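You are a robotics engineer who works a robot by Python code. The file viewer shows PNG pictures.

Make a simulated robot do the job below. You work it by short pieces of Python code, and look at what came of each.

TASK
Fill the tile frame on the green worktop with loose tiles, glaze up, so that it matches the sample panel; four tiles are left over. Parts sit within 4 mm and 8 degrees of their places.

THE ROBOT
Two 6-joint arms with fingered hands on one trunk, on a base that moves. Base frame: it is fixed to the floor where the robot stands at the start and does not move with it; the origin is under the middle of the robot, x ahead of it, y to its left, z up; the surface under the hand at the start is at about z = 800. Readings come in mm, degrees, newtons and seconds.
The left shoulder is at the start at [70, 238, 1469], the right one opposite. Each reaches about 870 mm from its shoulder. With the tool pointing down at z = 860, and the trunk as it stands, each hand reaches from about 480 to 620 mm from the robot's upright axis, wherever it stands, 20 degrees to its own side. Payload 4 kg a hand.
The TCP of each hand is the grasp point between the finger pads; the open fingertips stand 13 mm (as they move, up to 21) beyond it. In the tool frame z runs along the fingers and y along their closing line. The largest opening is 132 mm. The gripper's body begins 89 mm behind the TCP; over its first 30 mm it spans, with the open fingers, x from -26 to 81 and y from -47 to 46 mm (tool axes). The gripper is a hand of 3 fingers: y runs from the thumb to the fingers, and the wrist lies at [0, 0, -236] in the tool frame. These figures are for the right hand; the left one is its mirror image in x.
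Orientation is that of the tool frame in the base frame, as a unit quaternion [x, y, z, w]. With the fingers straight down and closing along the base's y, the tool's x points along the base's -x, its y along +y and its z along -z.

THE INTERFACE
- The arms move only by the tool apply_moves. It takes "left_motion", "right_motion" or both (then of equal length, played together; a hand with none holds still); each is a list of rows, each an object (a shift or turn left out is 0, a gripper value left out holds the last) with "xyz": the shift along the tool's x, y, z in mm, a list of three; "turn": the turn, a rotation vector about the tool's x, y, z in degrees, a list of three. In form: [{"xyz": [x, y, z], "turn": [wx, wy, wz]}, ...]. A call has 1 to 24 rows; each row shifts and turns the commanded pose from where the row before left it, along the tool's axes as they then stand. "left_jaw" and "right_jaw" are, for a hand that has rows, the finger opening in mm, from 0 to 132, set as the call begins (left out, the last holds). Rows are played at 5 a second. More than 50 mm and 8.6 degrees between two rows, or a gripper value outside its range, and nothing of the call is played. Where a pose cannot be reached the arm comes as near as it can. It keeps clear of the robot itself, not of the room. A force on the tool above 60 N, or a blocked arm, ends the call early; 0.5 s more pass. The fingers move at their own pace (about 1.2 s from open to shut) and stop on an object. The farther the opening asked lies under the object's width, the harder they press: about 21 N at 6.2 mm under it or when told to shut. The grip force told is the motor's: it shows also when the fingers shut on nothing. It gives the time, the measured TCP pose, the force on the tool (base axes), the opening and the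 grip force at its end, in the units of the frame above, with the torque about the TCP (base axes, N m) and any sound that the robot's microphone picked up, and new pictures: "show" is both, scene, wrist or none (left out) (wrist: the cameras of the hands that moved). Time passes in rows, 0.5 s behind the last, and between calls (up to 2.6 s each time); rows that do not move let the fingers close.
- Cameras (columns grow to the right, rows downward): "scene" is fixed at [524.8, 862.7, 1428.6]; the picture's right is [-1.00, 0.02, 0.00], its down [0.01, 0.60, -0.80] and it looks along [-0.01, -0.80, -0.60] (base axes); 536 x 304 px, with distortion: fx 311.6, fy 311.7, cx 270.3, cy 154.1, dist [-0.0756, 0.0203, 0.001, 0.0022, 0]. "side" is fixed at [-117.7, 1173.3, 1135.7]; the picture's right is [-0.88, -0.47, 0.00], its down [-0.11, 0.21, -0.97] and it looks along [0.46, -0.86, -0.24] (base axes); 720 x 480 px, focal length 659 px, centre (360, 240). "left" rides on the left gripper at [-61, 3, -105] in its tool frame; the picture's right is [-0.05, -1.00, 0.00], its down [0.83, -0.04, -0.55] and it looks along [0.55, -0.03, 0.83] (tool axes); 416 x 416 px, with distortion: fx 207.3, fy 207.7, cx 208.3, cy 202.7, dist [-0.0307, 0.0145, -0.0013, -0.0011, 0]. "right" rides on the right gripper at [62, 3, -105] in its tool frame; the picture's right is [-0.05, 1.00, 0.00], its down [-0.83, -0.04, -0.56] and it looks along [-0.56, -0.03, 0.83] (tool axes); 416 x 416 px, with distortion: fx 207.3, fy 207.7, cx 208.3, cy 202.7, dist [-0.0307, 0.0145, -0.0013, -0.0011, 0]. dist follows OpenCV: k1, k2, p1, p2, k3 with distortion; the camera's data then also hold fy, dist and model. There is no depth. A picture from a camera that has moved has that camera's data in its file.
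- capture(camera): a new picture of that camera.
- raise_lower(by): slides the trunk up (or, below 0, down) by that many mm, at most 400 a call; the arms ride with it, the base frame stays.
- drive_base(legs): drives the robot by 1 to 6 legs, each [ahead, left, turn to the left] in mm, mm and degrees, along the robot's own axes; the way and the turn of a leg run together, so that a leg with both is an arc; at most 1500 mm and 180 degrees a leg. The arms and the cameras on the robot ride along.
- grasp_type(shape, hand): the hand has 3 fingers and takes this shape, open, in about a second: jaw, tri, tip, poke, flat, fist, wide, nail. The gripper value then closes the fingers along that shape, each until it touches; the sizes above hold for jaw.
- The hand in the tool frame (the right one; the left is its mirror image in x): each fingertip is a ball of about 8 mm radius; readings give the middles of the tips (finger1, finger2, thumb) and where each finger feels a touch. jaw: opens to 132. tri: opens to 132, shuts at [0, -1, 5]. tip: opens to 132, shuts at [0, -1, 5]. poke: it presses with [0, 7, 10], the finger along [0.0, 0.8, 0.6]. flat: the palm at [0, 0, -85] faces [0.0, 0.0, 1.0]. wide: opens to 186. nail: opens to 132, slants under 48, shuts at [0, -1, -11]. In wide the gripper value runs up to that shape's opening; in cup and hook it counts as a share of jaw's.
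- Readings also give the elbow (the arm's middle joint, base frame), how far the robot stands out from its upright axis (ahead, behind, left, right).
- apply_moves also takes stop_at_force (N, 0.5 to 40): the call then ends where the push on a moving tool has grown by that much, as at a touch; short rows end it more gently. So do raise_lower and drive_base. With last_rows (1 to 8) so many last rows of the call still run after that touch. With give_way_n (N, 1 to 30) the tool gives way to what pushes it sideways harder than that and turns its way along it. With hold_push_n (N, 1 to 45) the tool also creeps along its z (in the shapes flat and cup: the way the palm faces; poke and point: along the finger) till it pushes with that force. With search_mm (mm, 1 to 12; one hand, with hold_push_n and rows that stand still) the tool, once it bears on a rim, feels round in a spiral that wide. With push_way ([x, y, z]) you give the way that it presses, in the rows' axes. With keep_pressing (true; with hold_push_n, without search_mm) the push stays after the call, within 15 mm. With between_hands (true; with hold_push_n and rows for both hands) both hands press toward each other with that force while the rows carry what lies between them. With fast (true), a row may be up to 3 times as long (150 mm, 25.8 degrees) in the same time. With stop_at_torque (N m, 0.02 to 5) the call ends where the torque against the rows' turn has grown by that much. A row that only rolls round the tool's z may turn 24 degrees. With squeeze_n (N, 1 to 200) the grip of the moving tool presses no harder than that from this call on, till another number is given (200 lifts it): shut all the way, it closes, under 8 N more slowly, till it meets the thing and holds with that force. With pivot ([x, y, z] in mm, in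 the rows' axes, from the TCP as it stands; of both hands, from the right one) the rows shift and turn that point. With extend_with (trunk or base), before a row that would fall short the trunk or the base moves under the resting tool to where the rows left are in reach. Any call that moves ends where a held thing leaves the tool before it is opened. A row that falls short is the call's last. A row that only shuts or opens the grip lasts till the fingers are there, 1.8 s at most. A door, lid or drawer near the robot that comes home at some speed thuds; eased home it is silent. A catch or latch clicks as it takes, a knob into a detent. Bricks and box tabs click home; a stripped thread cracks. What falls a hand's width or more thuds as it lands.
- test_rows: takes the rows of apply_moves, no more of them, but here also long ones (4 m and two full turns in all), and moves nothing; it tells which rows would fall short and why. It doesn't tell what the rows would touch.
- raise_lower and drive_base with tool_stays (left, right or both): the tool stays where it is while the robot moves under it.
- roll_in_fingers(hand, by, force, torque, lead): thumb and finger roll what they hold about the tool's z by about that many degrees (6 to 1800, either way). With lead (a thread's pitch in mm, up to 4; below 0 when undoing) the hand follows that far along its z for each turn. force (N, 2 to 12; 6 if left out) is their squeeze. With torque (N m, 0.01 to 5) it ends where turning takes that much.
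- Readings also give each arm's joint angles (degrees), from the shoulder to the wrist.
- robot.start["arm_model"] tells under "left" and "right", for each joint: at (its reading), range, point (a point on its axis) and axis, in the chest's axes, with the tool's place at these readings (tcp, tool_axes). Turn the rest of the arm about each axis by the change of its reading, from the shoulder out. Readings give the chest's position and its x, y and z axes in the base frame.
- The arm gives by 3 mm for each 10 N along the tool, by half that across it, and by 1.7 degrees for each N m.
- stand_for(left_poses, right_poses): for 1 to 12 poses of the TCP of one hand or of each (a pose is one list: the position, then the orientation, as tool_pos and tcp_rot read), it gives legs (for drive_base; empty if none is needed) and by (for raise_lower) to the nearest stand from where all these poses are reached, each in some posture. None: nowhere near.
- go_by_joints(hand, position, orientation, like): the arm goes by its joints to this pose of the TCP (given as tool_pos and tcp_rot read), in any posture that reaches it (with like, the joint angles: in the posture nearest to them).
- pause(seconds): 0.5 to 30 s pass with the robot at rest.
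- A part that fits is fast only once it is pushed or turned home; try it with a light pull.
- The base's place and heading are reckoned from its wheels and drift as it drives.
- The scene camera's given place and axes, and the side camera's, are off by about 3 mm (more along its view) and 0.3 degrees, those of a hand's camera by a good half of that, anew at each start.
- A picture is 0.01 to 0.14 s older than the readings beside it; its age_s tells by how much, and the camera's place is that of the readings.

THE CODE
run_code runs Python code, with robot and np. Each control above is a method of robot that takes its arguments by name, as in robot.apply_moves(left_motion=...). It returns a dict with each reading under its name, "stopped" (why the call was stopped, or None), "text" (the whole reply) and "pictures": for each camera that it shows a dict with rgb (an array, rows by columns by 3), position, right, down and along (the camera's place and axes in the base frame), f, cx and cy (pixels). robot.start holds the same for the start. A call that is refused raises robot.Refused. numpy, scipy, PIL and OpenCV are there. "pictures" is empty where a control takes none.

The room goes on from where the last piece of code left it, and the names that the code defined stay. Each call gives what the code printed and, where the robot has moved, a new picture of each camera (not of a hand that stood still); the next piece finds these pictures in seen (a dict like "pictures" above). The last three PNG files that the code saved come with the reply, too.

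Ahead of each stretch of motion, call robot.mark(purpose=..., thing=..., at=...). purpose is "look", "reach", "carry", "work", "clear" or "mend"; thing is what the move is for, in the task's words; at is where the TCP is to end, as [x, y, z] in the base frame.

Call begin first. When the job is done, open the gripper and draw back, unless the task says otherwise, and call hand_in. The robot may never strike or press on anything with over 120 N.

Request:
begin()

```text
The code runs in /workdir/runs/start0.
clock: 0.0
left_tool_pos: [591.9, 187.8, 1064.0]
left_tcp_rot: [-0.001, 1.0, 0.0, -0.001]
left_contact_force: [0.6, -0.1, 1.2]
left_moment: [0.0, -0.02, 0.0]
left_gripper_width: 132.1
left_gripper_force: 0.0
left_shape: jaw
left_fingertips: [[-12.5, 73.6, 5.4], [11.7, 74.0, 4.7], [0.0, -74.8, 3.6]]
left_joint angles: [35.8, -6.6, 0.0, 73.0, -5.6, -108.8, 92.0]
left_elbow: [281.2, 200.3, 1228.7]
right_tool_pos: [534.9, -315.6, 1067.3]
right_tcp_rot: [0.0, 1.0, 0.0, -0.001]
right_contact_force: [-0.6, -0.5, -0.4]
right_moment: [-0.04, 0.03, 0.03]
right_gripper_width: 131.8
right_gripper_force: 0.0
right_shape: jaw
right_fingertips: [[11.7, 73.6, 4.6], [-12.2, 73.7, 4.3], [-0.1, -74.8, 4.1]]
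right_joint angles: [25.6, 12.7, 0.0, 89.1, 12.6, -114.6, -90.2]
right_elbow: [232.5, -306.8, 1198.0]
trunk travel left (down, up): [-914.0, 26.0]
robot x, y, heading: [3.5, 5.9, 0.4]
stands out: [680.0, 235.0, 298.0, 402.0]
chest position: [4.0, -0.8, 1468.3]
chest axes: [[1.0, 0.0, -0.003], [0.0, 1.0, 0.0004], [0.003, -0.0004, 1.0]]
at 0 s; pictures: scene, right, left, side
```

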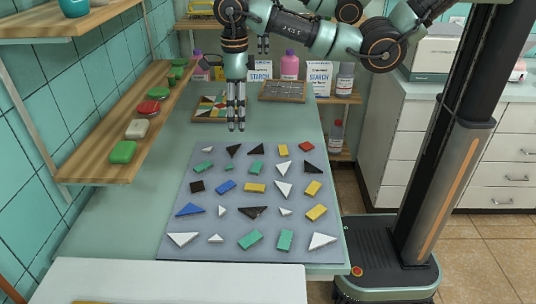

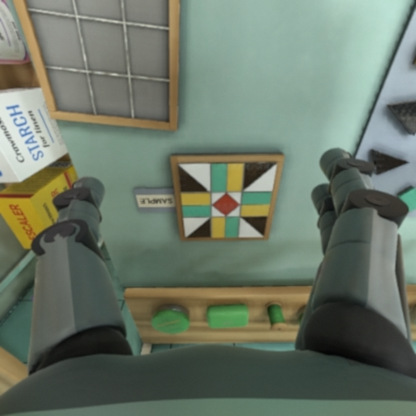

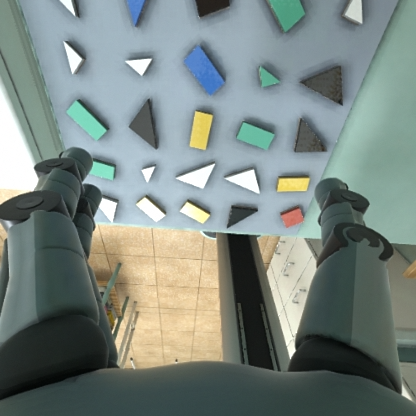

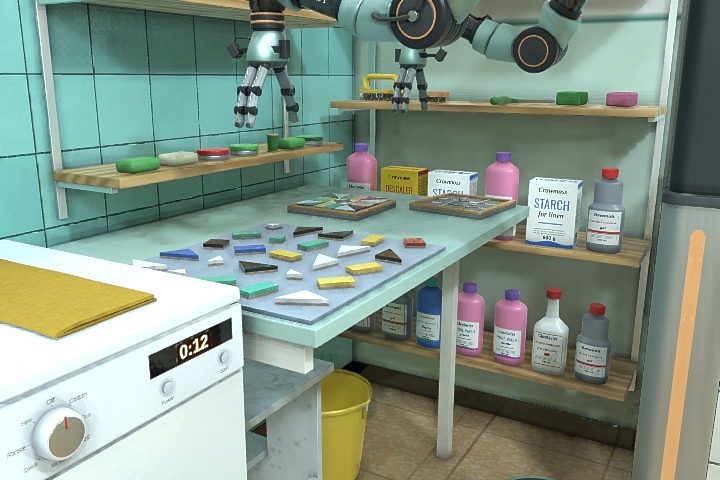

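```python
import numpy as np, cv2, os
from PIL import Image
print(robot.start.keys())
for k,v in robot.start['pictures'].items():
    print(k,{a:(b if a!='rgb' else b.shape) for a,b in v.items()})
print(robot.start['arm_model'])
P0=robot.start['pictures']
def up(img,s=3): return cv2.resize(img,None,fx=s,fy=s,interpolation=cv2.INTER_CUBIC)
Image.fromarray(up(P0['right']['rgb'],3)).save('r.png')
Image.fromarray(up(P0['left']['rgb'],3)).save('l.png')
Image.fromarray(up(P0['scene']['rgb'][60:280,130:380],5)).save('s.png')
print([m for m in dir(robot) if not m.startswith('_')])
```

```text
dict_keys(['stopped', 'text', 'clock', 'left_tool_pos', 'left_tcp_rot', 'left_contact_force', 'left_moment', 'left_gripper_width', 'left_gripper_force', 'left_shape', 'left_fingertips', 'left_joint angles', 'left_elbow', 'right_tool_pos', 'right_tcp_rot', 'right_contact_force', 'right_moment', 'right_gripper_width', 'right_gripper_force', 'right_shape', 'right_fingertips', 'right_joint angles', 'right_elbow', 'trunk travel left (down, up)', 'robot x, y, heading', 'stands out', 'chest position', 'chest axes', 'pictures', 'arm_model'])
scene {'position': array([ 524.8,  862.7, 1428.6]), 'right': array([-0.9999,  0.0167,  0.    ]), 'down': array([ 0.01  ,  0.5976, -0.8017]), 'along': array([-0.0134, -0.8016, -0.5977]), 'f': 311.6, 'cx': 270.3, 'cy': 154.1, 'fy': 311.7, 'dist': array([-0.0756,  0.0203,  0.001 ,  0.0022,  0.    ]), 'model': 'radial', 'age_s': 0.051, 'rgb': (304, 536, 3)}
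right {'position': array([ 472.7, -313.8, 1170. ]), 'right': array([5.180e-02, 9.987e-01, 4.000e-04]), 'down': array([ 0.8309, -0.0434,  0.5548]), 'along': array([ 0.5541, -0.0284, -0.832 ]), 'f': 207.3, 'cx': 208.3, 'cy': 202.7, 'fy': 207.7, 'dist': array([-0.0307,  0.0145, -0.0013, -0.0011,  0.    ]), 'model': 'radial', 'age_s': 0.034, 'rgb': (416, 416, 3)}
left {'position': array([ 654.2,  189.4, 1169. ]), 'right': array([ 5.200e-02, -9.987e-01, -4.000e-04]), 'down': array([-0.8296, -0.0434,  0.5568]), 'along': array([-0.5561, -0.0285, -0.8307]), 'f': 207.3, 'cx': 208.3, 'cy': 202.7, 'fy': 207.7, 'dist': array([-0.0307,  0.0145, -0.0013, -0.0011,  0.    ]), 'model': 'radial', 'age_s': 0.044, 'rgb': (416, 416, 3)}
side {'position': array([-117.7, 1173.3, 1135.7]), 'right': array([-0.8826, -0.4701,  0.    ]), 'down': array([-0.1141,  0.2142, -0.9701]), 'along': array([ 0.456 , -0.8563, -0.2427]), 'f': 659.4, 'cx': 360.0, 'cy': 240.0, 'age_s': 0.02, 'rgb': (480, 720, 3)}
{'left': {'at': [35.81, -6.57, 0.0, 72.96, -5.64, -108.76, 92.01], 'range': [[-66.0, 170.0], [-23.0, 147.0], [0.0, 0.0], [2.0, 144.0], [-164.0, 164.0], [-115.0, 115.0], [-172.0, 172.0]], 'point': [[65.5, 168.5, 0.6], [65.5, 238.3, 0.5], [121.7, 227.3, -76.8], [276.9, 201.5, -239.5], [381.8, 194.9, -234.7], [584.5, 187.7, -164.7], [584.8, 187.7, -219.7]], 'axis': [[0.0, -1.0, 0.0004], [0.8091, 0.0003, 0.5876], [0.0, 0.0, 0.0], [-0.0672, -0.9934, 0.093], [-0.9447, 0.0334, -0.3263], [-0.0353, -0.9994, 0.0001], [-0.0051, 0.0003, 1.0]], 'slides': [False, False, False, False, False, False, False], 'tcp': [585.7, 187.7, -401.1], 'tool_axes': [[-1.0, 0.0002, -0.0051], [0.0002, 1.0, -0.0003], [0.0051, -0.0003, -1.0]]}, 'right': {'at': [25.62, 12.69, 0.0, 89.06, 12.58, -114.59, -90.24], 'range': [[-66.0, 170.0], [-23.0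, 147.0], [0.0, 0.0], [2.0, 144.0], [-164.0, 164.0], [-115.0, 115.0], [-172.0, 172.0]], 'point': [[65.5, -167.2, 0.7], [65.5, -237.0, 0.7], [106.4, -258.2, -83.7], [228.6, -307.5, -267.8], [332.4, -314.5, -251.8], [527.0, -315.2, -161.5], [527.3, -315.2, -216.5]], 'axis': [[0.0, -1.0, 0.0004], [-0.9003, -0.0002, -0.4352], [0.0, 0.0, 0.0], [-0.0956, -0.9755, 0.1982], [0.9072, -0.0034, 0.4208], [-0.004, -1.0, 0.0005], [0.0051, -0.0005, -1.0]], 'slides': [False, False, False, False, False, False, False], 'tcp': [528.2, -315.3, -397.9], 'tool_axes': [[-1.0, -0.0001, -0.0051], [-0.0001, 1.0, -0.0005], [0.0051, -0.0005, -1.0]]}}
['Refused', 'start']
at 0 s; pictures: r.png, l.png, s.png
```

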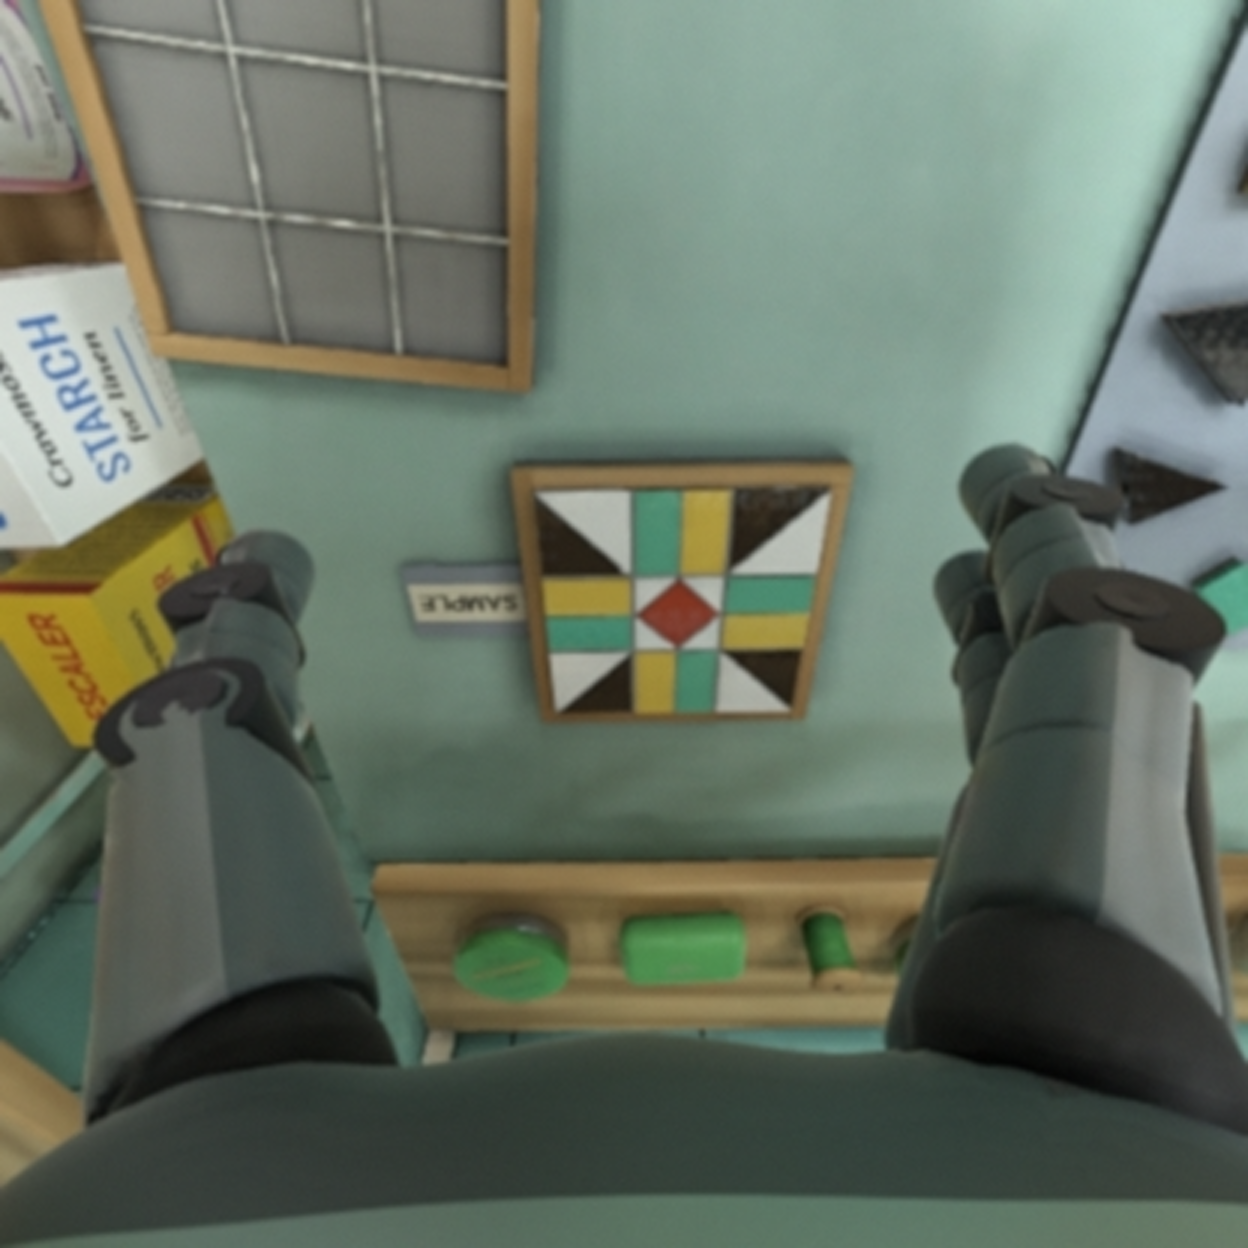

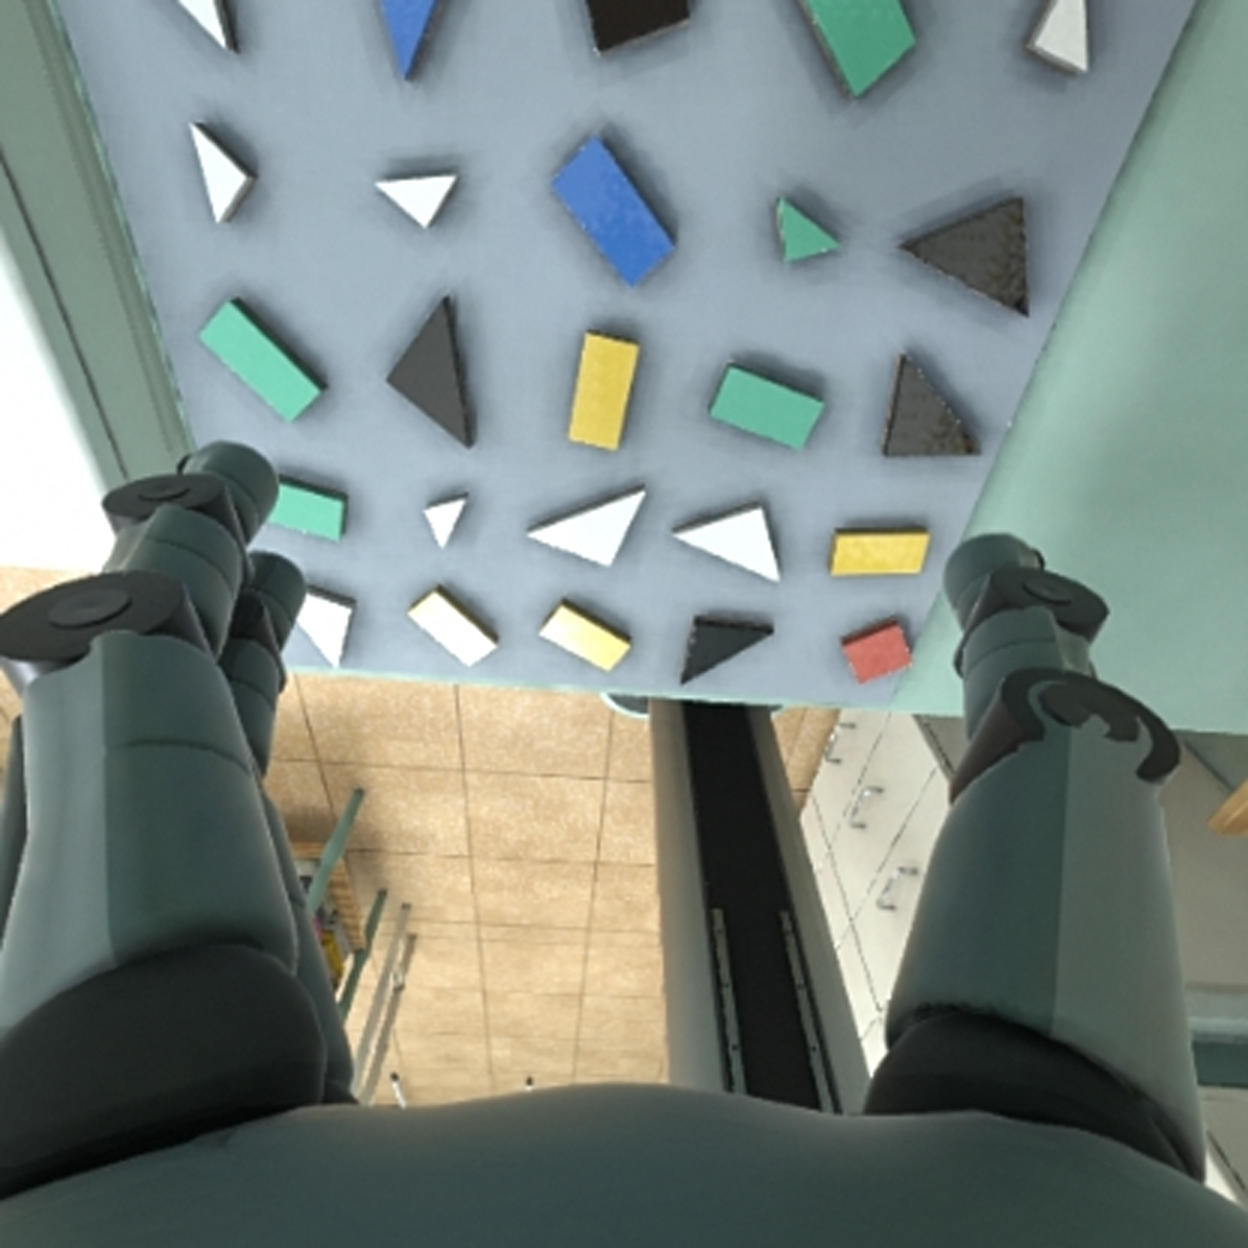

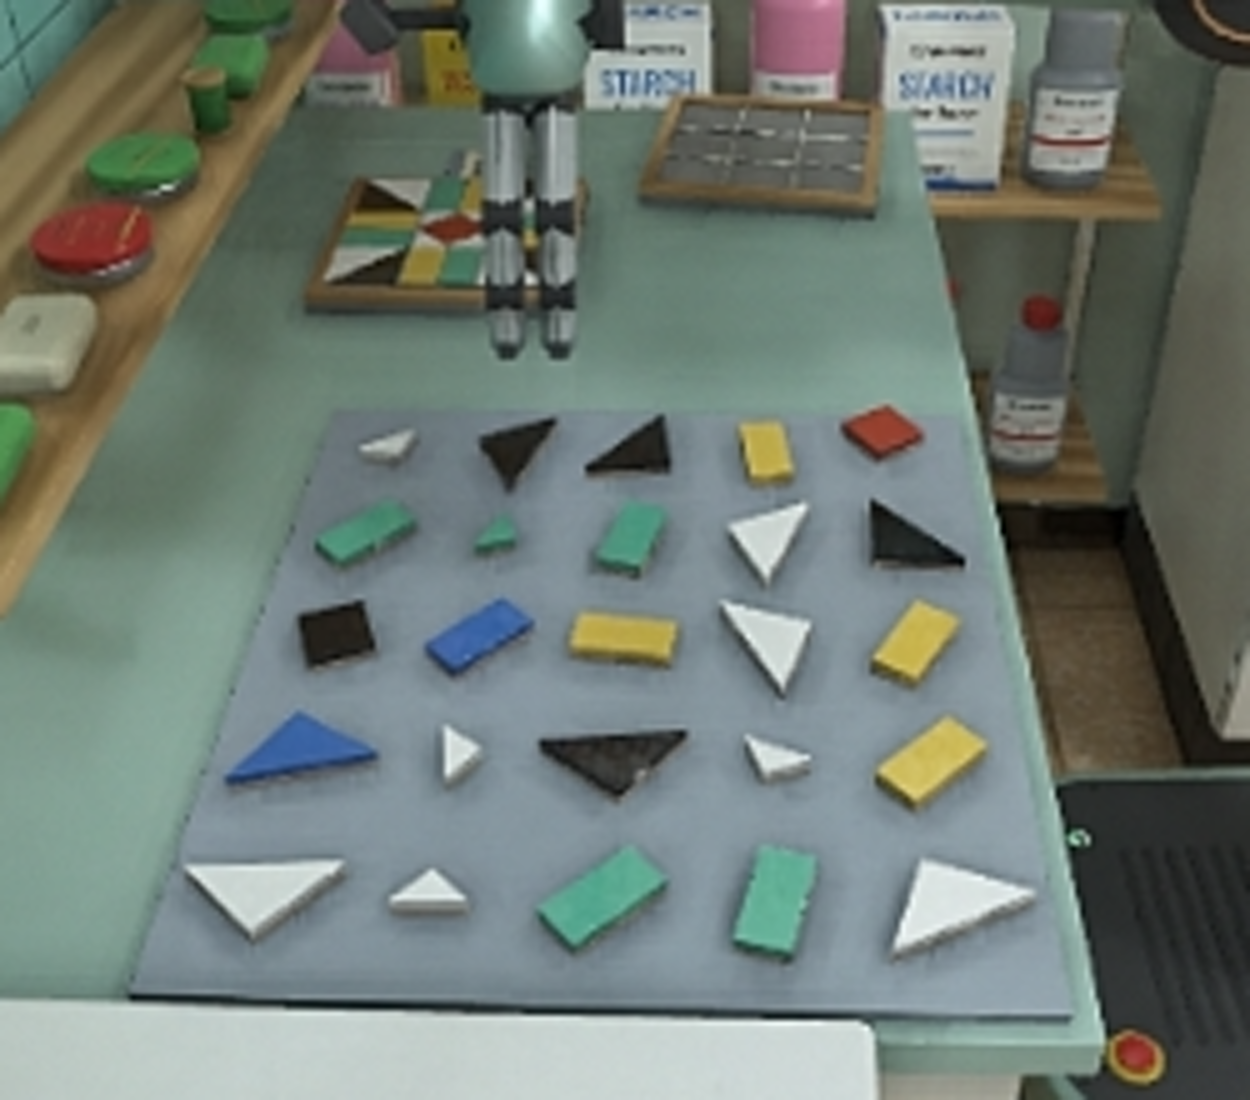

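```python
from scipy.spatial.transform import Rotation as Rot
def proj(c,X):
    X=np.asarray(X,float); d=X-c['position']
    x=d@c['right']; y=d@c['down']; z=d@c['along']
    x=x/z;y=y/z
    if 'dist' in c:
        k1,k2,p1,p2,k3=c['dist']; r2=x*x+y*y
        f=1+k1*r2+k2*r2*r2+k3*r2**3
        x,y=x*f+2*p1*x*y+p2*(r2+2*x*x), y*f+p1*(r2+2*y*y)+2*p2*x*y
    return np.stack([c['f']*x+c['cx'],c.get('fy',c['f'])*y+c['cy']],-1)
def ray(c,uv):
    uv=np.asarray(uv,float).reshape(-1,1,2)
    K=np.array([[c['f'],0,c['cx']],[0,c.get('fy',c['f']),c['cy']],[0,0,1]])
    n=cv2.undistortPointsIter(uv,K,np.array(c.get('dist',np.zeros(5)),float),None,None,(3,50,1e-9)).reshape(-1,2)
    return n[:,:1]*c['right']+n[:,1:]*c['down']+c['along']
def onz(c,uv,z):
    r=ray(c,uv); t=(z-c['position'][2])/r[:,2]
    return c['position']+r*t[:,None]
def ortho(c,x0,x1,y0,y1,z,s=2,grid=0):
    # image: up=+x, left=+y
    xs=x1-(np.arange(int((x1-x0)*s))+.5)/s; ys=y1-(np.arange(int((y1-y0)*s))+.5)/s
    XX,YY=np.meshgrid(xs,ys,indexing='ij')
    X=np.stack([XX,YY,np.full_like(XX,z)],-1)
    uv=proj(c,X).astype(np.float32)
    beh=((X-c['position'])@c['along'])<1
    uv[beh]=-100
    im=cv2.remap(c['rgb'],uv[...,0],uv[...,1],cv2.INTER_CUBIC)
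    if grid:
        for x in np.arange(np.ceil(x0/grid)*grid,x1,grid):
            r=int((x1-x)*s); cv2.line(im,(0,r),(12,r),(255,0,255),1); cv2.putText(im,str(int(x)),(14,r+4),0,.4,(255,0,255),1)
        for y in np.arange(np.ceil(y0/grid)*grid,y1,grid):
            r=int((y1-y)*s); cv2.line(im,(r,0),(r,12),(255,0,255),1); cv2.putText(im,str(int(y)),(r-12,24),0,.4,(255,0,255),1)
    return im
def sv(im,n): Image.fromarray(im).save(n)
sv(ortho(P0['scene'],300,850,-550,480,808,1.4,50),'a.png')
sv(ortho(P0['left'],300,850,-100,480,808,2,50),'b.png')
sv(ortho(P0['right'],350,850,-560,0,808,2,50),'c.png')
```

```text
at 0 s; pictures: a.png, b.png, c.png
```

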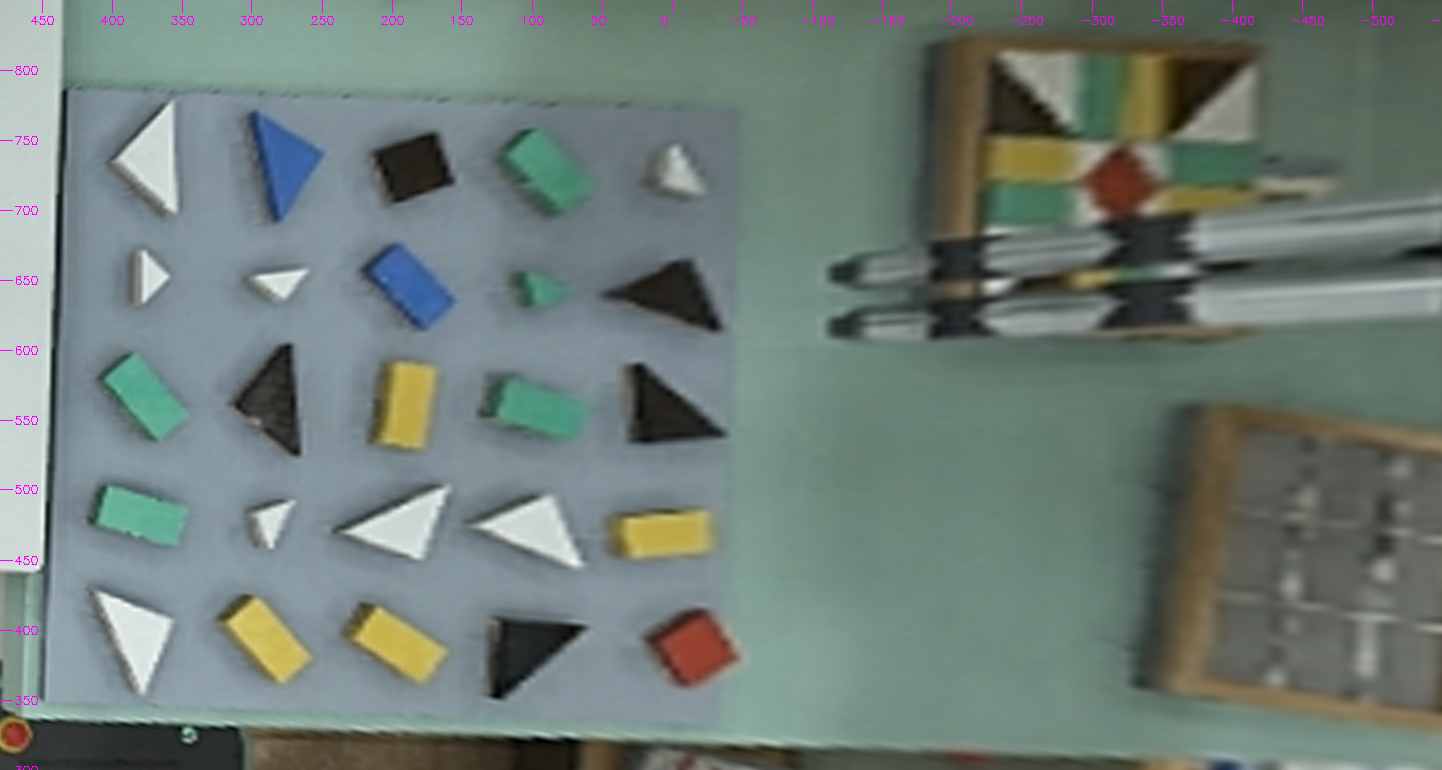

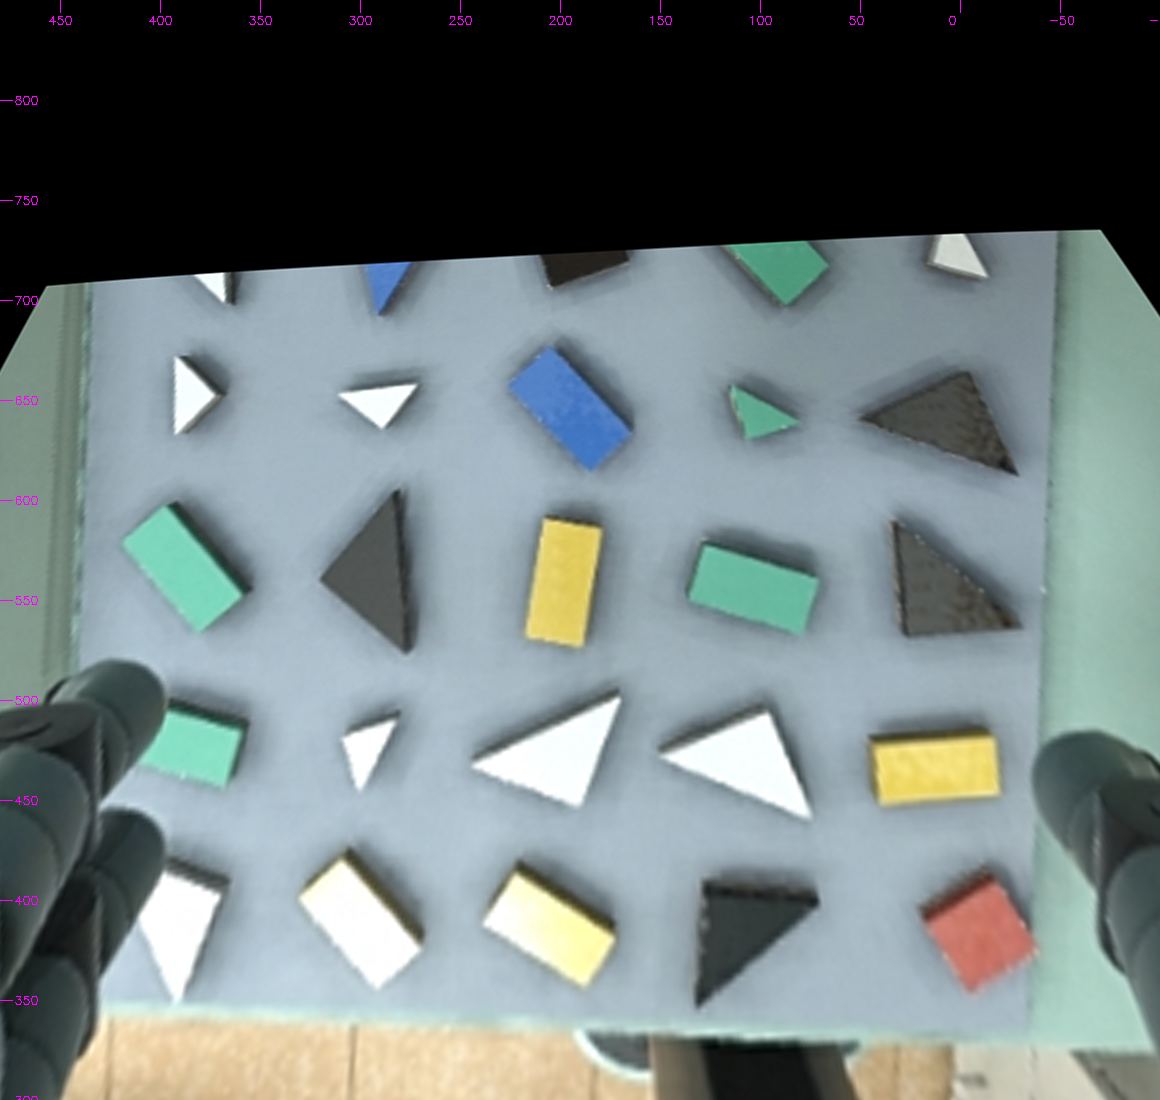

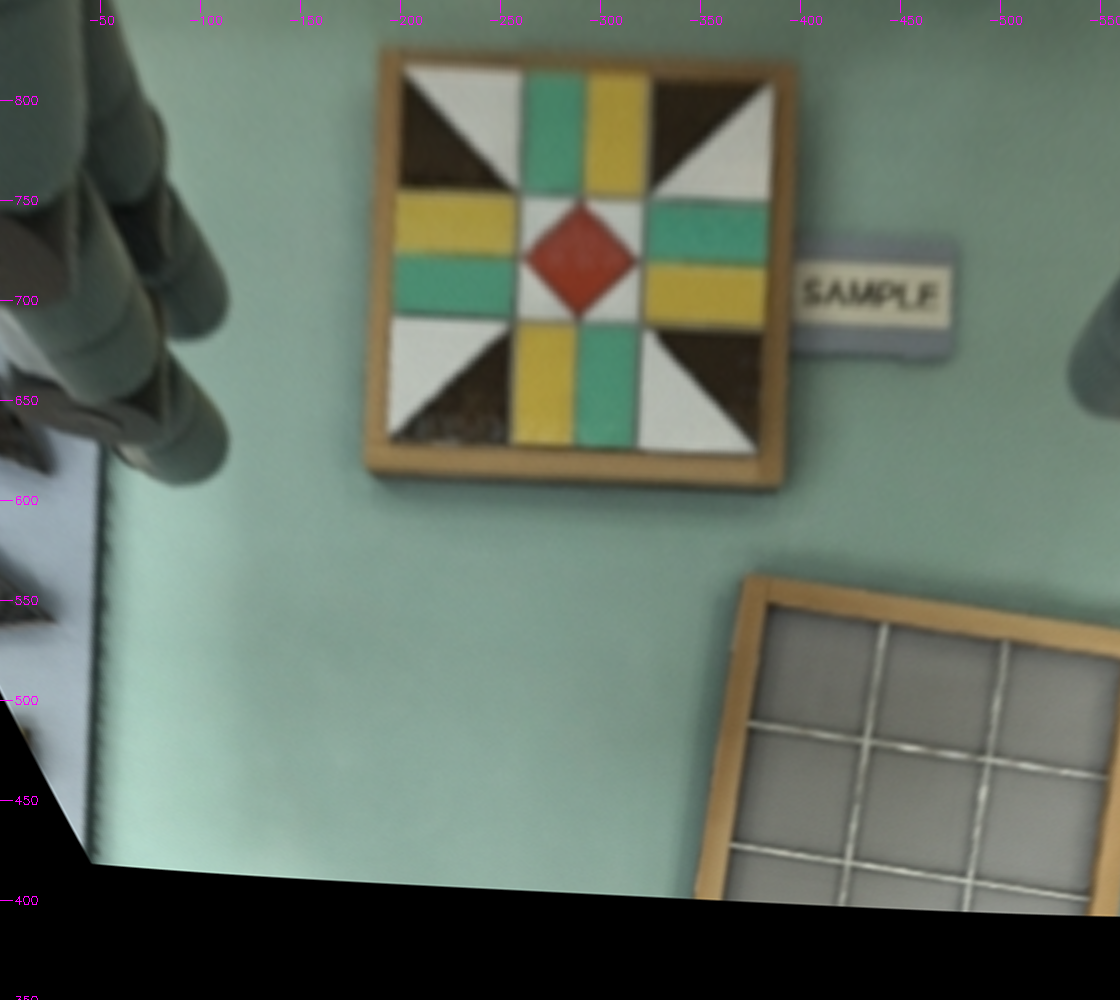

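```python
def crop(c,u0,u1,v0,v1,s,step=20):
    im=up(c['rgb'][v0:v1,u0:u1],s).copy()
    for u in range(int(np.ceil(u0/step)*step),u1,step):
        x=int((u-u0+.5)*s); cv2.line(im,(x,0),(x,8),(255,0,255),1); cv2.putText(im,str(u),(x-12,20),0,.4,(255,0,255),1)
    for v in range(int(np.ceil(v0/step)*step),v1,step):
        y=int((v-v0+.5)*s); cv2.line(im,(0,y),(8,y),(255,0,255),1); cv2.putText(im,str(v),(10,y+4),0,.4,(255,0,255),1)
    return im
sv(crop(P0['scene'],0,536,0,304,3),'a.png')
sv(crop(P0['side'],0,720,0,480,2),'b.png')
sv(crop(P0['side'],270,550,170,290,6,10),'c.png')
```

```text
at 0 s; pictures: a.png, b.png, c.png
```

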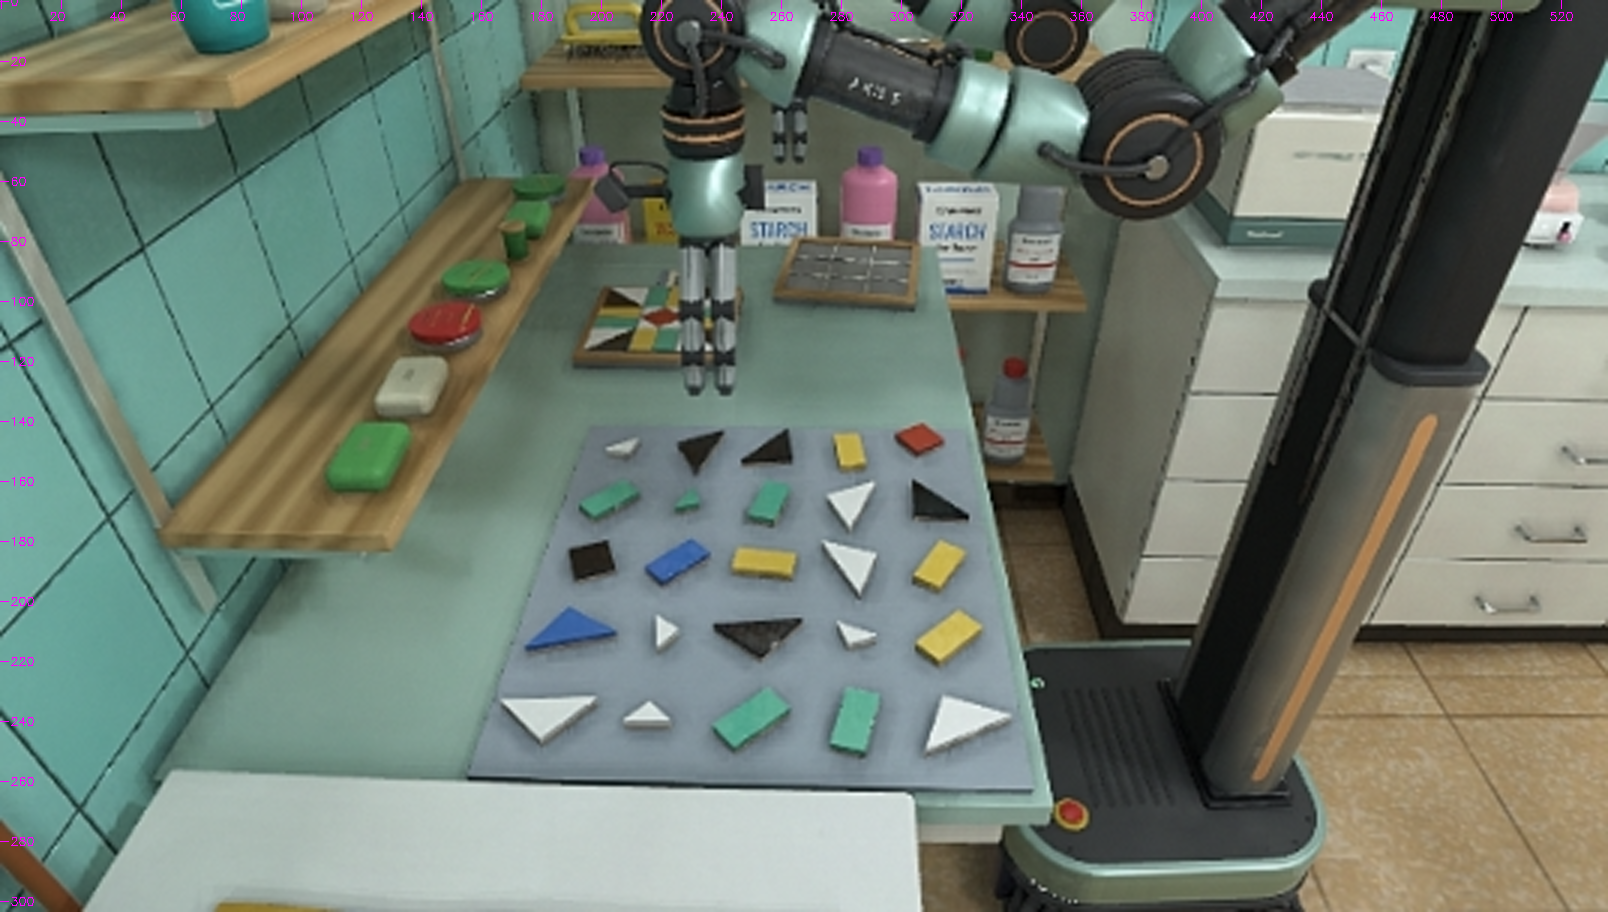

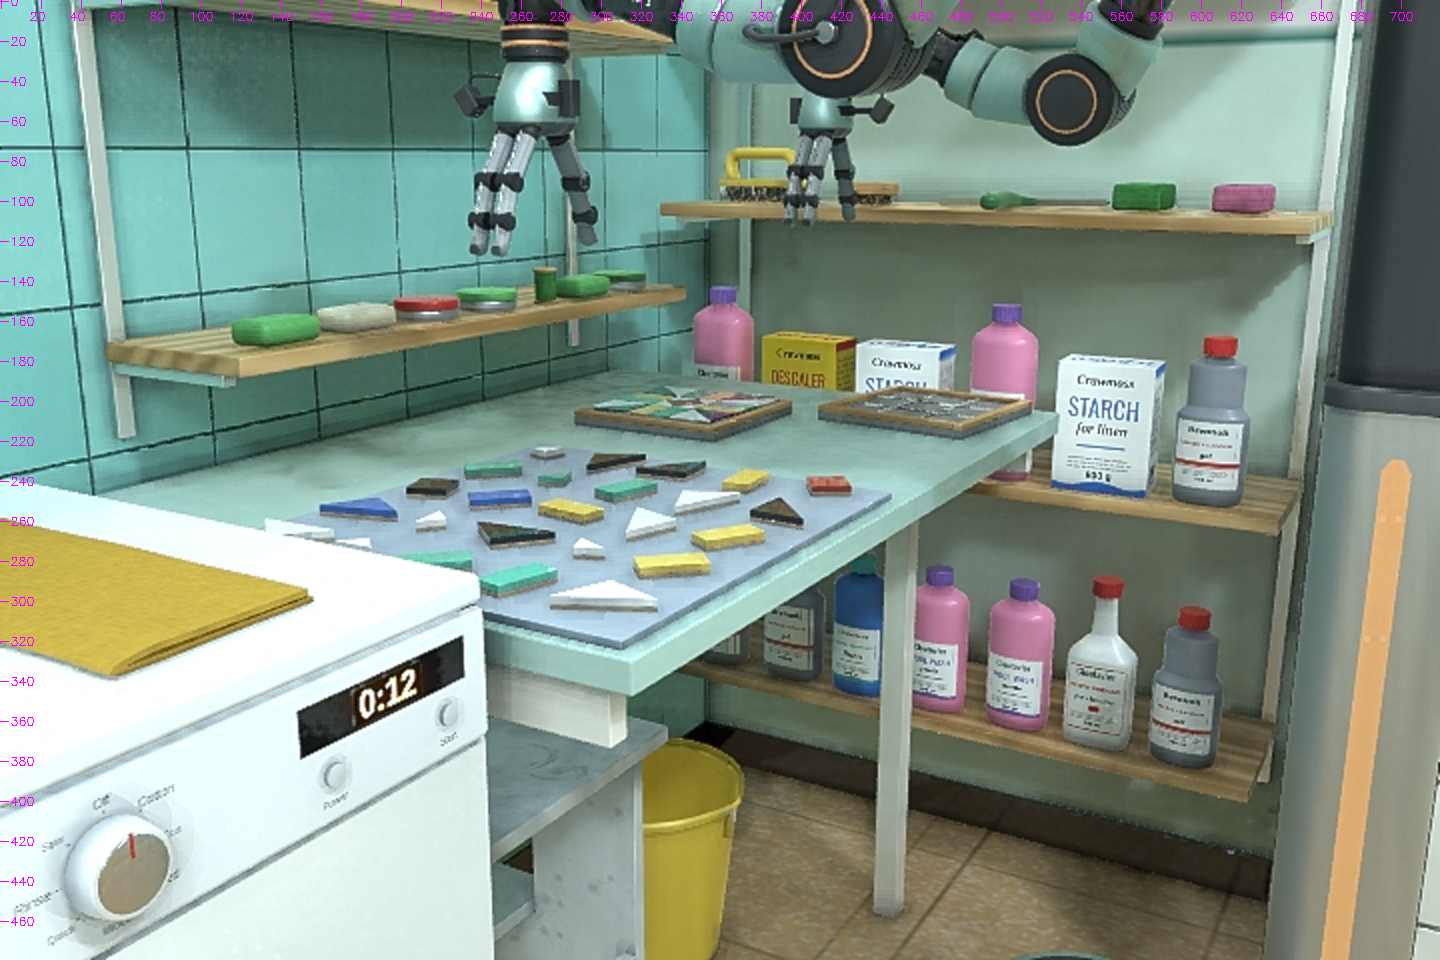

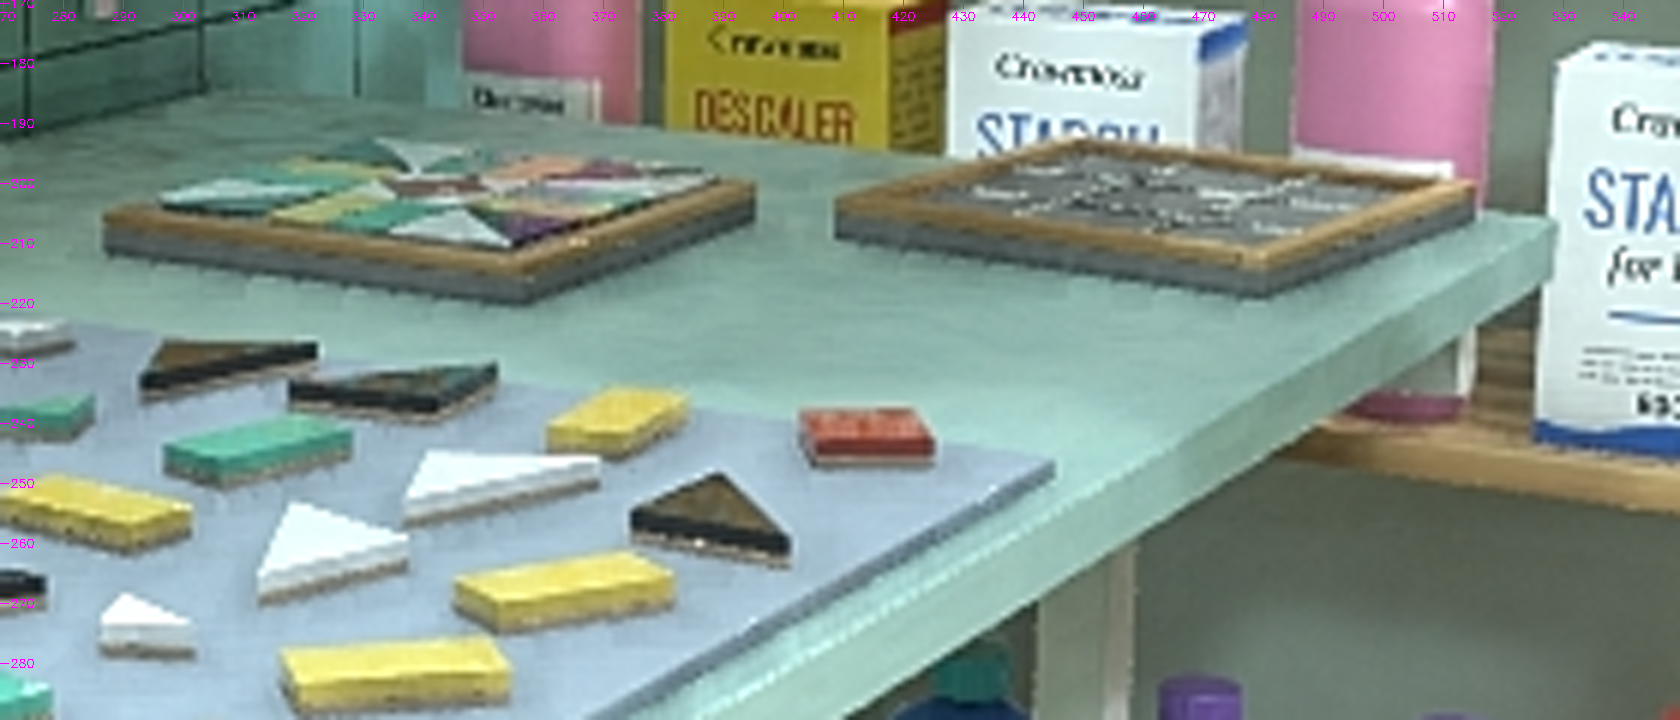

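```python
def tri(*obs):
    A=np.zeros((3,3));b=np.zeros(3);L=[]
    for c,uv in obs:
        r=ray(c,uv)[0]; r/=np.linalg.norm(r); M=np.eye(3)-np.outer(r,r); A+=M;b+=M@c['position'];L.append((M,c['position']))
    X=np.linalg.solve(A,b); return X.round(1),[round(float(np.linalg.norm(M@(X-p))),1) for M,p in L]
S,D,R_,L_=P0['scene'],P0['side'],P0['right'],P0['left']
f3=lambda x,y:(x/3-.5,y/3-.5); f2=lambda x,y:(x/2-.5,y/2-.5); f6=lambda x,y:(270+x/6-.5,170+y/6-.5); f5=lambda x,y:(130+x/5-.5,60+y/5-.5)
print('low shelf front-left corner',tri((S,f3(392,535)),(D,f2(243,359))))
print('low shelf front-right corner',tri((S,f3(592,180)),(D,f2(686,287)),(R_,f3(375,893))))
print('upper shelf left corner', onz(S,f3(232,75),1300), 'right', tri((S,f3(425,2)),(D,f2(672,45))))
print('right wall upper shelf corner',tri((S,f3(524,72)),(D,f2(661,204))))
print('right wall mid shelf corner',tri((S,f3(1086,298)),(D,f2(1280,520))))
print('table corner L',tri((S,f3(1051,806)),(D,f2(632,664))))
print('table corner R',tri((S,f3(938,250)),(D,f6(1555,220))))
print('mat corner',tri((S,f5(1072,1014)),(D,f2(622,640))))
print('mat corner2',tri((S,f5(965,415)),(D,f6(1055,463)),(L_,f3(895,703))))
print('washer corner',tri((S,f3(912,795)),(D,f2(476,576))))
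print('frame corner far-left',tri((S,f5(641,193)),(D,f6(836,198)),(R_,f3(531,372))))
print('frame corner near-left',tri((S,f5(876,203)),(D,f6(1257,250))))
print('frame corner near-right',tri((S,f5(884,99)),(D,f6(1474,184))))
print('frame corner far-right',tri((S,f5(675,96)),(D,f6(1075,140)),(R_,f3(148,335))))
print('pink cap',tri((S,f3(870,150)),(D,f2(1007,306))))
print('leg foot',onz(D,f2(890,914),0))
print('bucket bottom?',onz(D,f2(745,775),290))
print('gray shelf corner',[onz(D,f2(668,727),z) for z in (500,550,600,650)])
for p in [(1030,648),(1190,642),(1325,830),(1280,868),(1060,868),(1003,830)]:
    print('base',p,onz(S,f3(*p),250).round())
for p in [(1105,637),(1600,642)]: print('cabinet',onz(S,f3(*p),0).round())
print('yellow tile top corner',tri((S,f5(949,716)),(L_,f3(497,642))))
print('yellow tile top corner',tri((S,f5(577,612)),(L_,f3(637,345))))
print('white tile top corner',tri((S,f5(721,600)),(L_,f3(646,490))))
print('white tile top corner',tri((S,f5(809,502)),(L_,f3(780,581))))
```

```text
low shelf front-left corner (array([849.6, 305.7, 947.5]), [0.3, 0.3])
low shelf front-right corner (array([ 828.2, -491.9,  946.3]), [2.1, 1.9, 1.1])
upper shelf left corner [[ 851.02489342  309.14515885 1300.        ]] right (array([ 989.7, -599.8, 1238.8]), [87.3, 87.3])
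right wall upper shelf corner (array([ 953. , -647. , 1061.3]), [7.5, 7.5])
right wall mid shelf corner (array([  14.8, -629.8,  673.6]), [4.7, 4.7])
table corner L (array([334.7, 454. , 794.1]), [0.2, 0.2])
table corner R (array([ 296.4, -562.7,  798. ]), [1.6, 1.6])
mat corner (array([348.4, 445.5, 805.9]), [0.7, 0.7])
mat corner2 (array([329.9, -39.5, 803. ]), [4.8, 4.0, 1.9])
washer corner (array([447.8, 476.8, 846.8]), [0.0, 0.0])
frame corner far-left (array([ 556.5, -369. ,  814.9]), [2.7, 3.6, 6.2])
frame corner near-left (array([ 359.3, -333.3,  820. ]), [2.0, 2.0])
frame corner near-right (array([ 329.4, -555.6,  815.9]), [5.7, 5.7])
frame corner far-right (array([ 525.7, -573.8,  814.2]), [4.9, 3.1, 5.5])
pink cap (array([ 405.4, -678.2,  924.7]), [3.2, 3.2])
leg foot [[ 500.39627291 -539.14631032    0.        ]]
bucket bottom? [[ 646.07218271 -332.31677058  290.        ]]
gray shelf corner [array([[587.8197415 , -23.28522488, 500.        ]]), array([[532.32817775,  70.83033473, 550.        ]]), array([[476.836614  , 164.94589434, 600.        ]]), array([[421.34505026, 259.06145395, 650.        ]])]
base (1030, 648) [[ 143. -196.  250.]]
base (1190, 642) [[-133. -202.  250.]]
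base (1325, 830) [[-208.  156.  250.]]
base (1280, 868) [[-121.  210.  250.]]
base (1060, 868) [[180. 199. 250.]]
base (1003, 830) [[247. 140. 250.]]
cabinet [[-100. -447.    0.]]
cabinet [[-1156.  -399.     0.]]
yellow tile top corner (array([383.2, 266.9, 816.3]), [2.1, 2.1])
yellow tile top corner (array([587.9, 180.4, 819.3]), [0.2, 0.2])
white tile top corner (array([504.4, 169.5, 817.1]), [1.4, 1.4])
white tile top corner (array([445.4,  76.3, 817.2]), [1.2, 1.2])
at 0 s; pictures: none, as the robot has not moved
```

```python
from scipy.optimize import least_squares
AM=robot.start['arm_model']
def fk(h,q):
    m=AM[h]; R=np.eye(3); t=np.zeros(3); pts=[]
    for i in range(7):
        p=np.array(m['point'][i]); pts.append(R@p+t)
        if i==2: continue
        a=np.array(m['axis'][i]); a=a/np.linalg.norm(a)
        Ri=Rot.from_rotvec(a*np.radians(q[i]-m['at'][i])).as_matrix()
        t=R@(p-Ri@p)+t; R=R@Ri
    return R@np.array(m['tcp'])+t, R@np.array(m['tool_axes']).T, np.array(pts)
# table of wrist positions over q1,q2,q4
def rotm(a,ang):
    a=np.array(a,float);a/=np.linalg.norm(a); return Rot.from_rotvec(np.outer(np.radians(ang),a)).as_matrix()
def arm_ik(h,W):
    """W: (N,3) wrist in chest axes -> list of solutions (q1,q2,q4,elbow,forearm dir)"""
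    m=AM[h]; sh=np.array(m['point'][1]); el=np.array(m['point'][3]); w0=np.array(m['point'][5])
    a1,a2,a4,a5=[np.array(m['axis'][i])/np.linalg.norm(m['axis'][i]) for i in (0,1,3,4)]
    g=np.linspace(2,144,300); Wg=np.einsum('nij,j->ni',rotm(a4,g-m['at'][3]),w0-el)+el-sh
    dg=np.linalg.norm(Wg,axis=1); k=dg.argmax()
    V=W-sh; d=np.linalg.norm(V,axis=1)
    q4=np.interp(d,dg[k:][::-1],g[k:][::-1]); ok=(d<dg[k])&(d>dg[-1])
    R4=rotm(a4,q4-m['at'][3]); U=np.einsum('nij,j->ni',R4,w0-el)+el-sh
    # a1.(R2 U)=a1.V
    Up=np.outer(U@a2,a2); A=(U-Up)@a1; B=np.cross(a2,U)@a1; C=V@a1-Up@a1
    r=np.hypot(A,B); ok&=abs(C)<=r; out=[]
    for sg in (1,-1):
        t2=np.degrees(np.arctan2(B,A)+sg*np.arccos(np.clip(C/r,-1,1))); q2=(t2+m['at'][1]+100)%360-100
        R2=rotm(a2,t2); U2=np.einsum('nij,nj->ni',R2,U)
        u=U2-np.outer(U2@a1,a1); v=V-np.outer(V@a1,a1)
        t1=np.degrees(np.arctan2(np.cross(u,v)@a1,(u*v).sum(1))); q1=(t1+m['at'][0]+120)%360-120
        R12=rotm(a1,t1)@R2
        E=np.einsum('nij,j->ni',R12,el-sh)+sh
        F=np.einsum('nij,j->ni',R12@R4,a5); F*=np.sign((a5@(w0-el)))
        q6=np.degrees(np.arccos(np.clip(-F[:,2],-1,1)))
        mg=np.min([q1+66,170-q1,q2+23,147-q2,q4-8,144-q4,115-q6],axis=0); mg[~ok]=-99
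        out.append(dict(q1=q1,q2=q2,q4=q4,q6=q6,E=E,mg=mg,d=d))
    return out,dg[k]
tilesxy=np.array([(730,378),(732,283),(729,187),(727,94),(725,2),(652,382),(648,290),(645,194),(641,103),(640,4),(565,386),(562,290),(560,198),(556,104),(555,9),(478,386),(476,295),(472,200),(468,103),(466,13),(393,390),(390,298),(387,205),(385,110),(383,-8)],float)
need=np.ones(25,bool); need[[1,2,7,8]]=False
cells=np.array([(x,y) for x in (360,530) for y in (-370,-545)],float)
pts=np.vstack([tilesxy[need],cells])
def cover(h,bx,by,th,cz,zs=(815,880)):
    c,s=np.cos(np.radians(th)),np.sin(np.radians(th)); res=[]
    for z in zs:
        d=pts-[bx,by]; W=np.c_[d[:,0]*c+d[:,1]*s,-d[:,0]*s+d[:,1]*c,np.full(len(d),z+236-cz)]
        o,_=arm_ik(h,W); mg=np.minimum(o[0]['mg'],(o[0]['E'][:,2]+cz-900)/5) ; mg2=np.minimum(o[1]['mg'],(o[1]['E'][:,2]+cz-900)/5)
        res.append(np.maximum(mg,mg2))
    return np.min(res,0)
print(arm_ik('right',np.array([[527,-315.2,-161.5]])))
import itertools,time
t=time.time();best=[]
for h in ('right','left'):
  for bx,by,th,cz in itertools.product((0,50,100),range(-200,301,50),range(-70,71,10),(1200,1250,1300,1350,1400)):
    mg=cover(h,bx,by,th,cz)
    if mg[-4:].min()>1: best.append(((mg[:-4]>1).sum(),round(mg.min(),1),h,bx,by,th,cz))
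best.sort(reverse=True); print(time.time()-t)
for b in best[:30]: print(b)
```

```text
([{'q1': array([-64.71411452]), 'q2': array([167.30136374]), 'q4': array([89.05973893]), 'q6': array([26.38082369]), 'E': array([[ 360.73062633, -307.45340795,  108.12115521]]), 'mg': array([-20.30136374]), 'd': array([495.38503207])}, {'q1': array([25.62013472]), 'q2': array([12.68994793]), 'q4': array([89.05973893]), 'q6': array([114.88370875]), 'E': array([[ 228.60065925, -307.49971566, -267.7996742 ]]), 'mg': array([0.11629125]), 'd': array([495.38503207])}], np.float64(638.830143000774))
3.3328723907470703
(np.int64(2), np.float64(-99.0), 'left', 50, -100, -70, 1350)
(np.int64(2), np.float64(-99.0), 'left', 50, -200, -70, 1350)
(np.int64(2), np.float64(-99.0), 'left', 0, -100, -70, 1350)
(np.int64(2), np.float64(-99.0), 'left', 0, -200, -70, 1350)
(np.int64(1), np.float64(-99.0), 'right', 100, 50, 0, 1400)
(np.int64(1), np.float64(-99.0), 'right', 0, 0, 10, 1400)
(np.int64(1), np.float64(-99.0), 'right', 0, -50, 10, 1400)
(np.int64(1), np.float64(-99.0), 'left', 100, -100, -70, 1400)
(np.int64(1), np.float64(-99.0), 'left', 100, -200, -70, 1400)
(np.int64(1), np.float64(-99.0), 'left', 50, -100, -70, 1400)
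(np.int64(1), np.float64(-99.0), 'left', 50, -150, -70, 1350)
(np.int64(1), np.float64(-99.0), 'left', 50, -200, -70, 1400)
(np.int64(1), np.float64(-99.0), 'left', 0, -200, -60, 1400)
(np.int64(1), np.float64(-99.0), 'left', 0, -200, -60, 1350)
(np.int64(1), np.float64(-99.0), 'left', 0, -200, -70, 1400)
(np.int64(0), np.float64(-99.0), 'right', 100, 100, -10, 1300)
(np.int64(0), np.float64(-99.0), 'right', 100, 50, -10, 1350)
(np.int64(0), np.float64(-99.0), 'right', 100, 50, -10, 1300)
(np.int64(0), np.float64(-99.0), 'right', 100, 0, -10, 1400)
(np.int64(0), np.float64(-99.0), 'right', 100, 0, -10, 1350)
(np.int64(0), np.float64(-99.0), 'right', 100, 0, -20, 1350)
(np.int64(0), np.float64(-99.0), 'right', 100, -50, 0, 1400)
(np.int64(0), np.float64(-99.0), 'right', 100, -50, -10, 1400)
(np.int64(0), np.float64(-99.0), 'right', 100, -50, -10, 1350)
(np.int64(0), np.float64(-99.0), 'right', 100, -50, -20, 1400)
(np.int64(0), np.float64(-99.0), 'right', 100, -50, -20, 1350)
(np.int64(0), np.float64(-99.0), 'right', 100, -100, 0, 1400)
(np.int64(0), np.float64(-99.0), 'right', 100, -100, -10, 1400)
(np.int64(0), np.float64(-99.0), 'right', 100, -100, -10, 1350)
(np.int64(0), np.float64(-99.0), 'right', 100, -100, -20, 1400)
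at 0 s; pictures: none, as the robot has not moved
```

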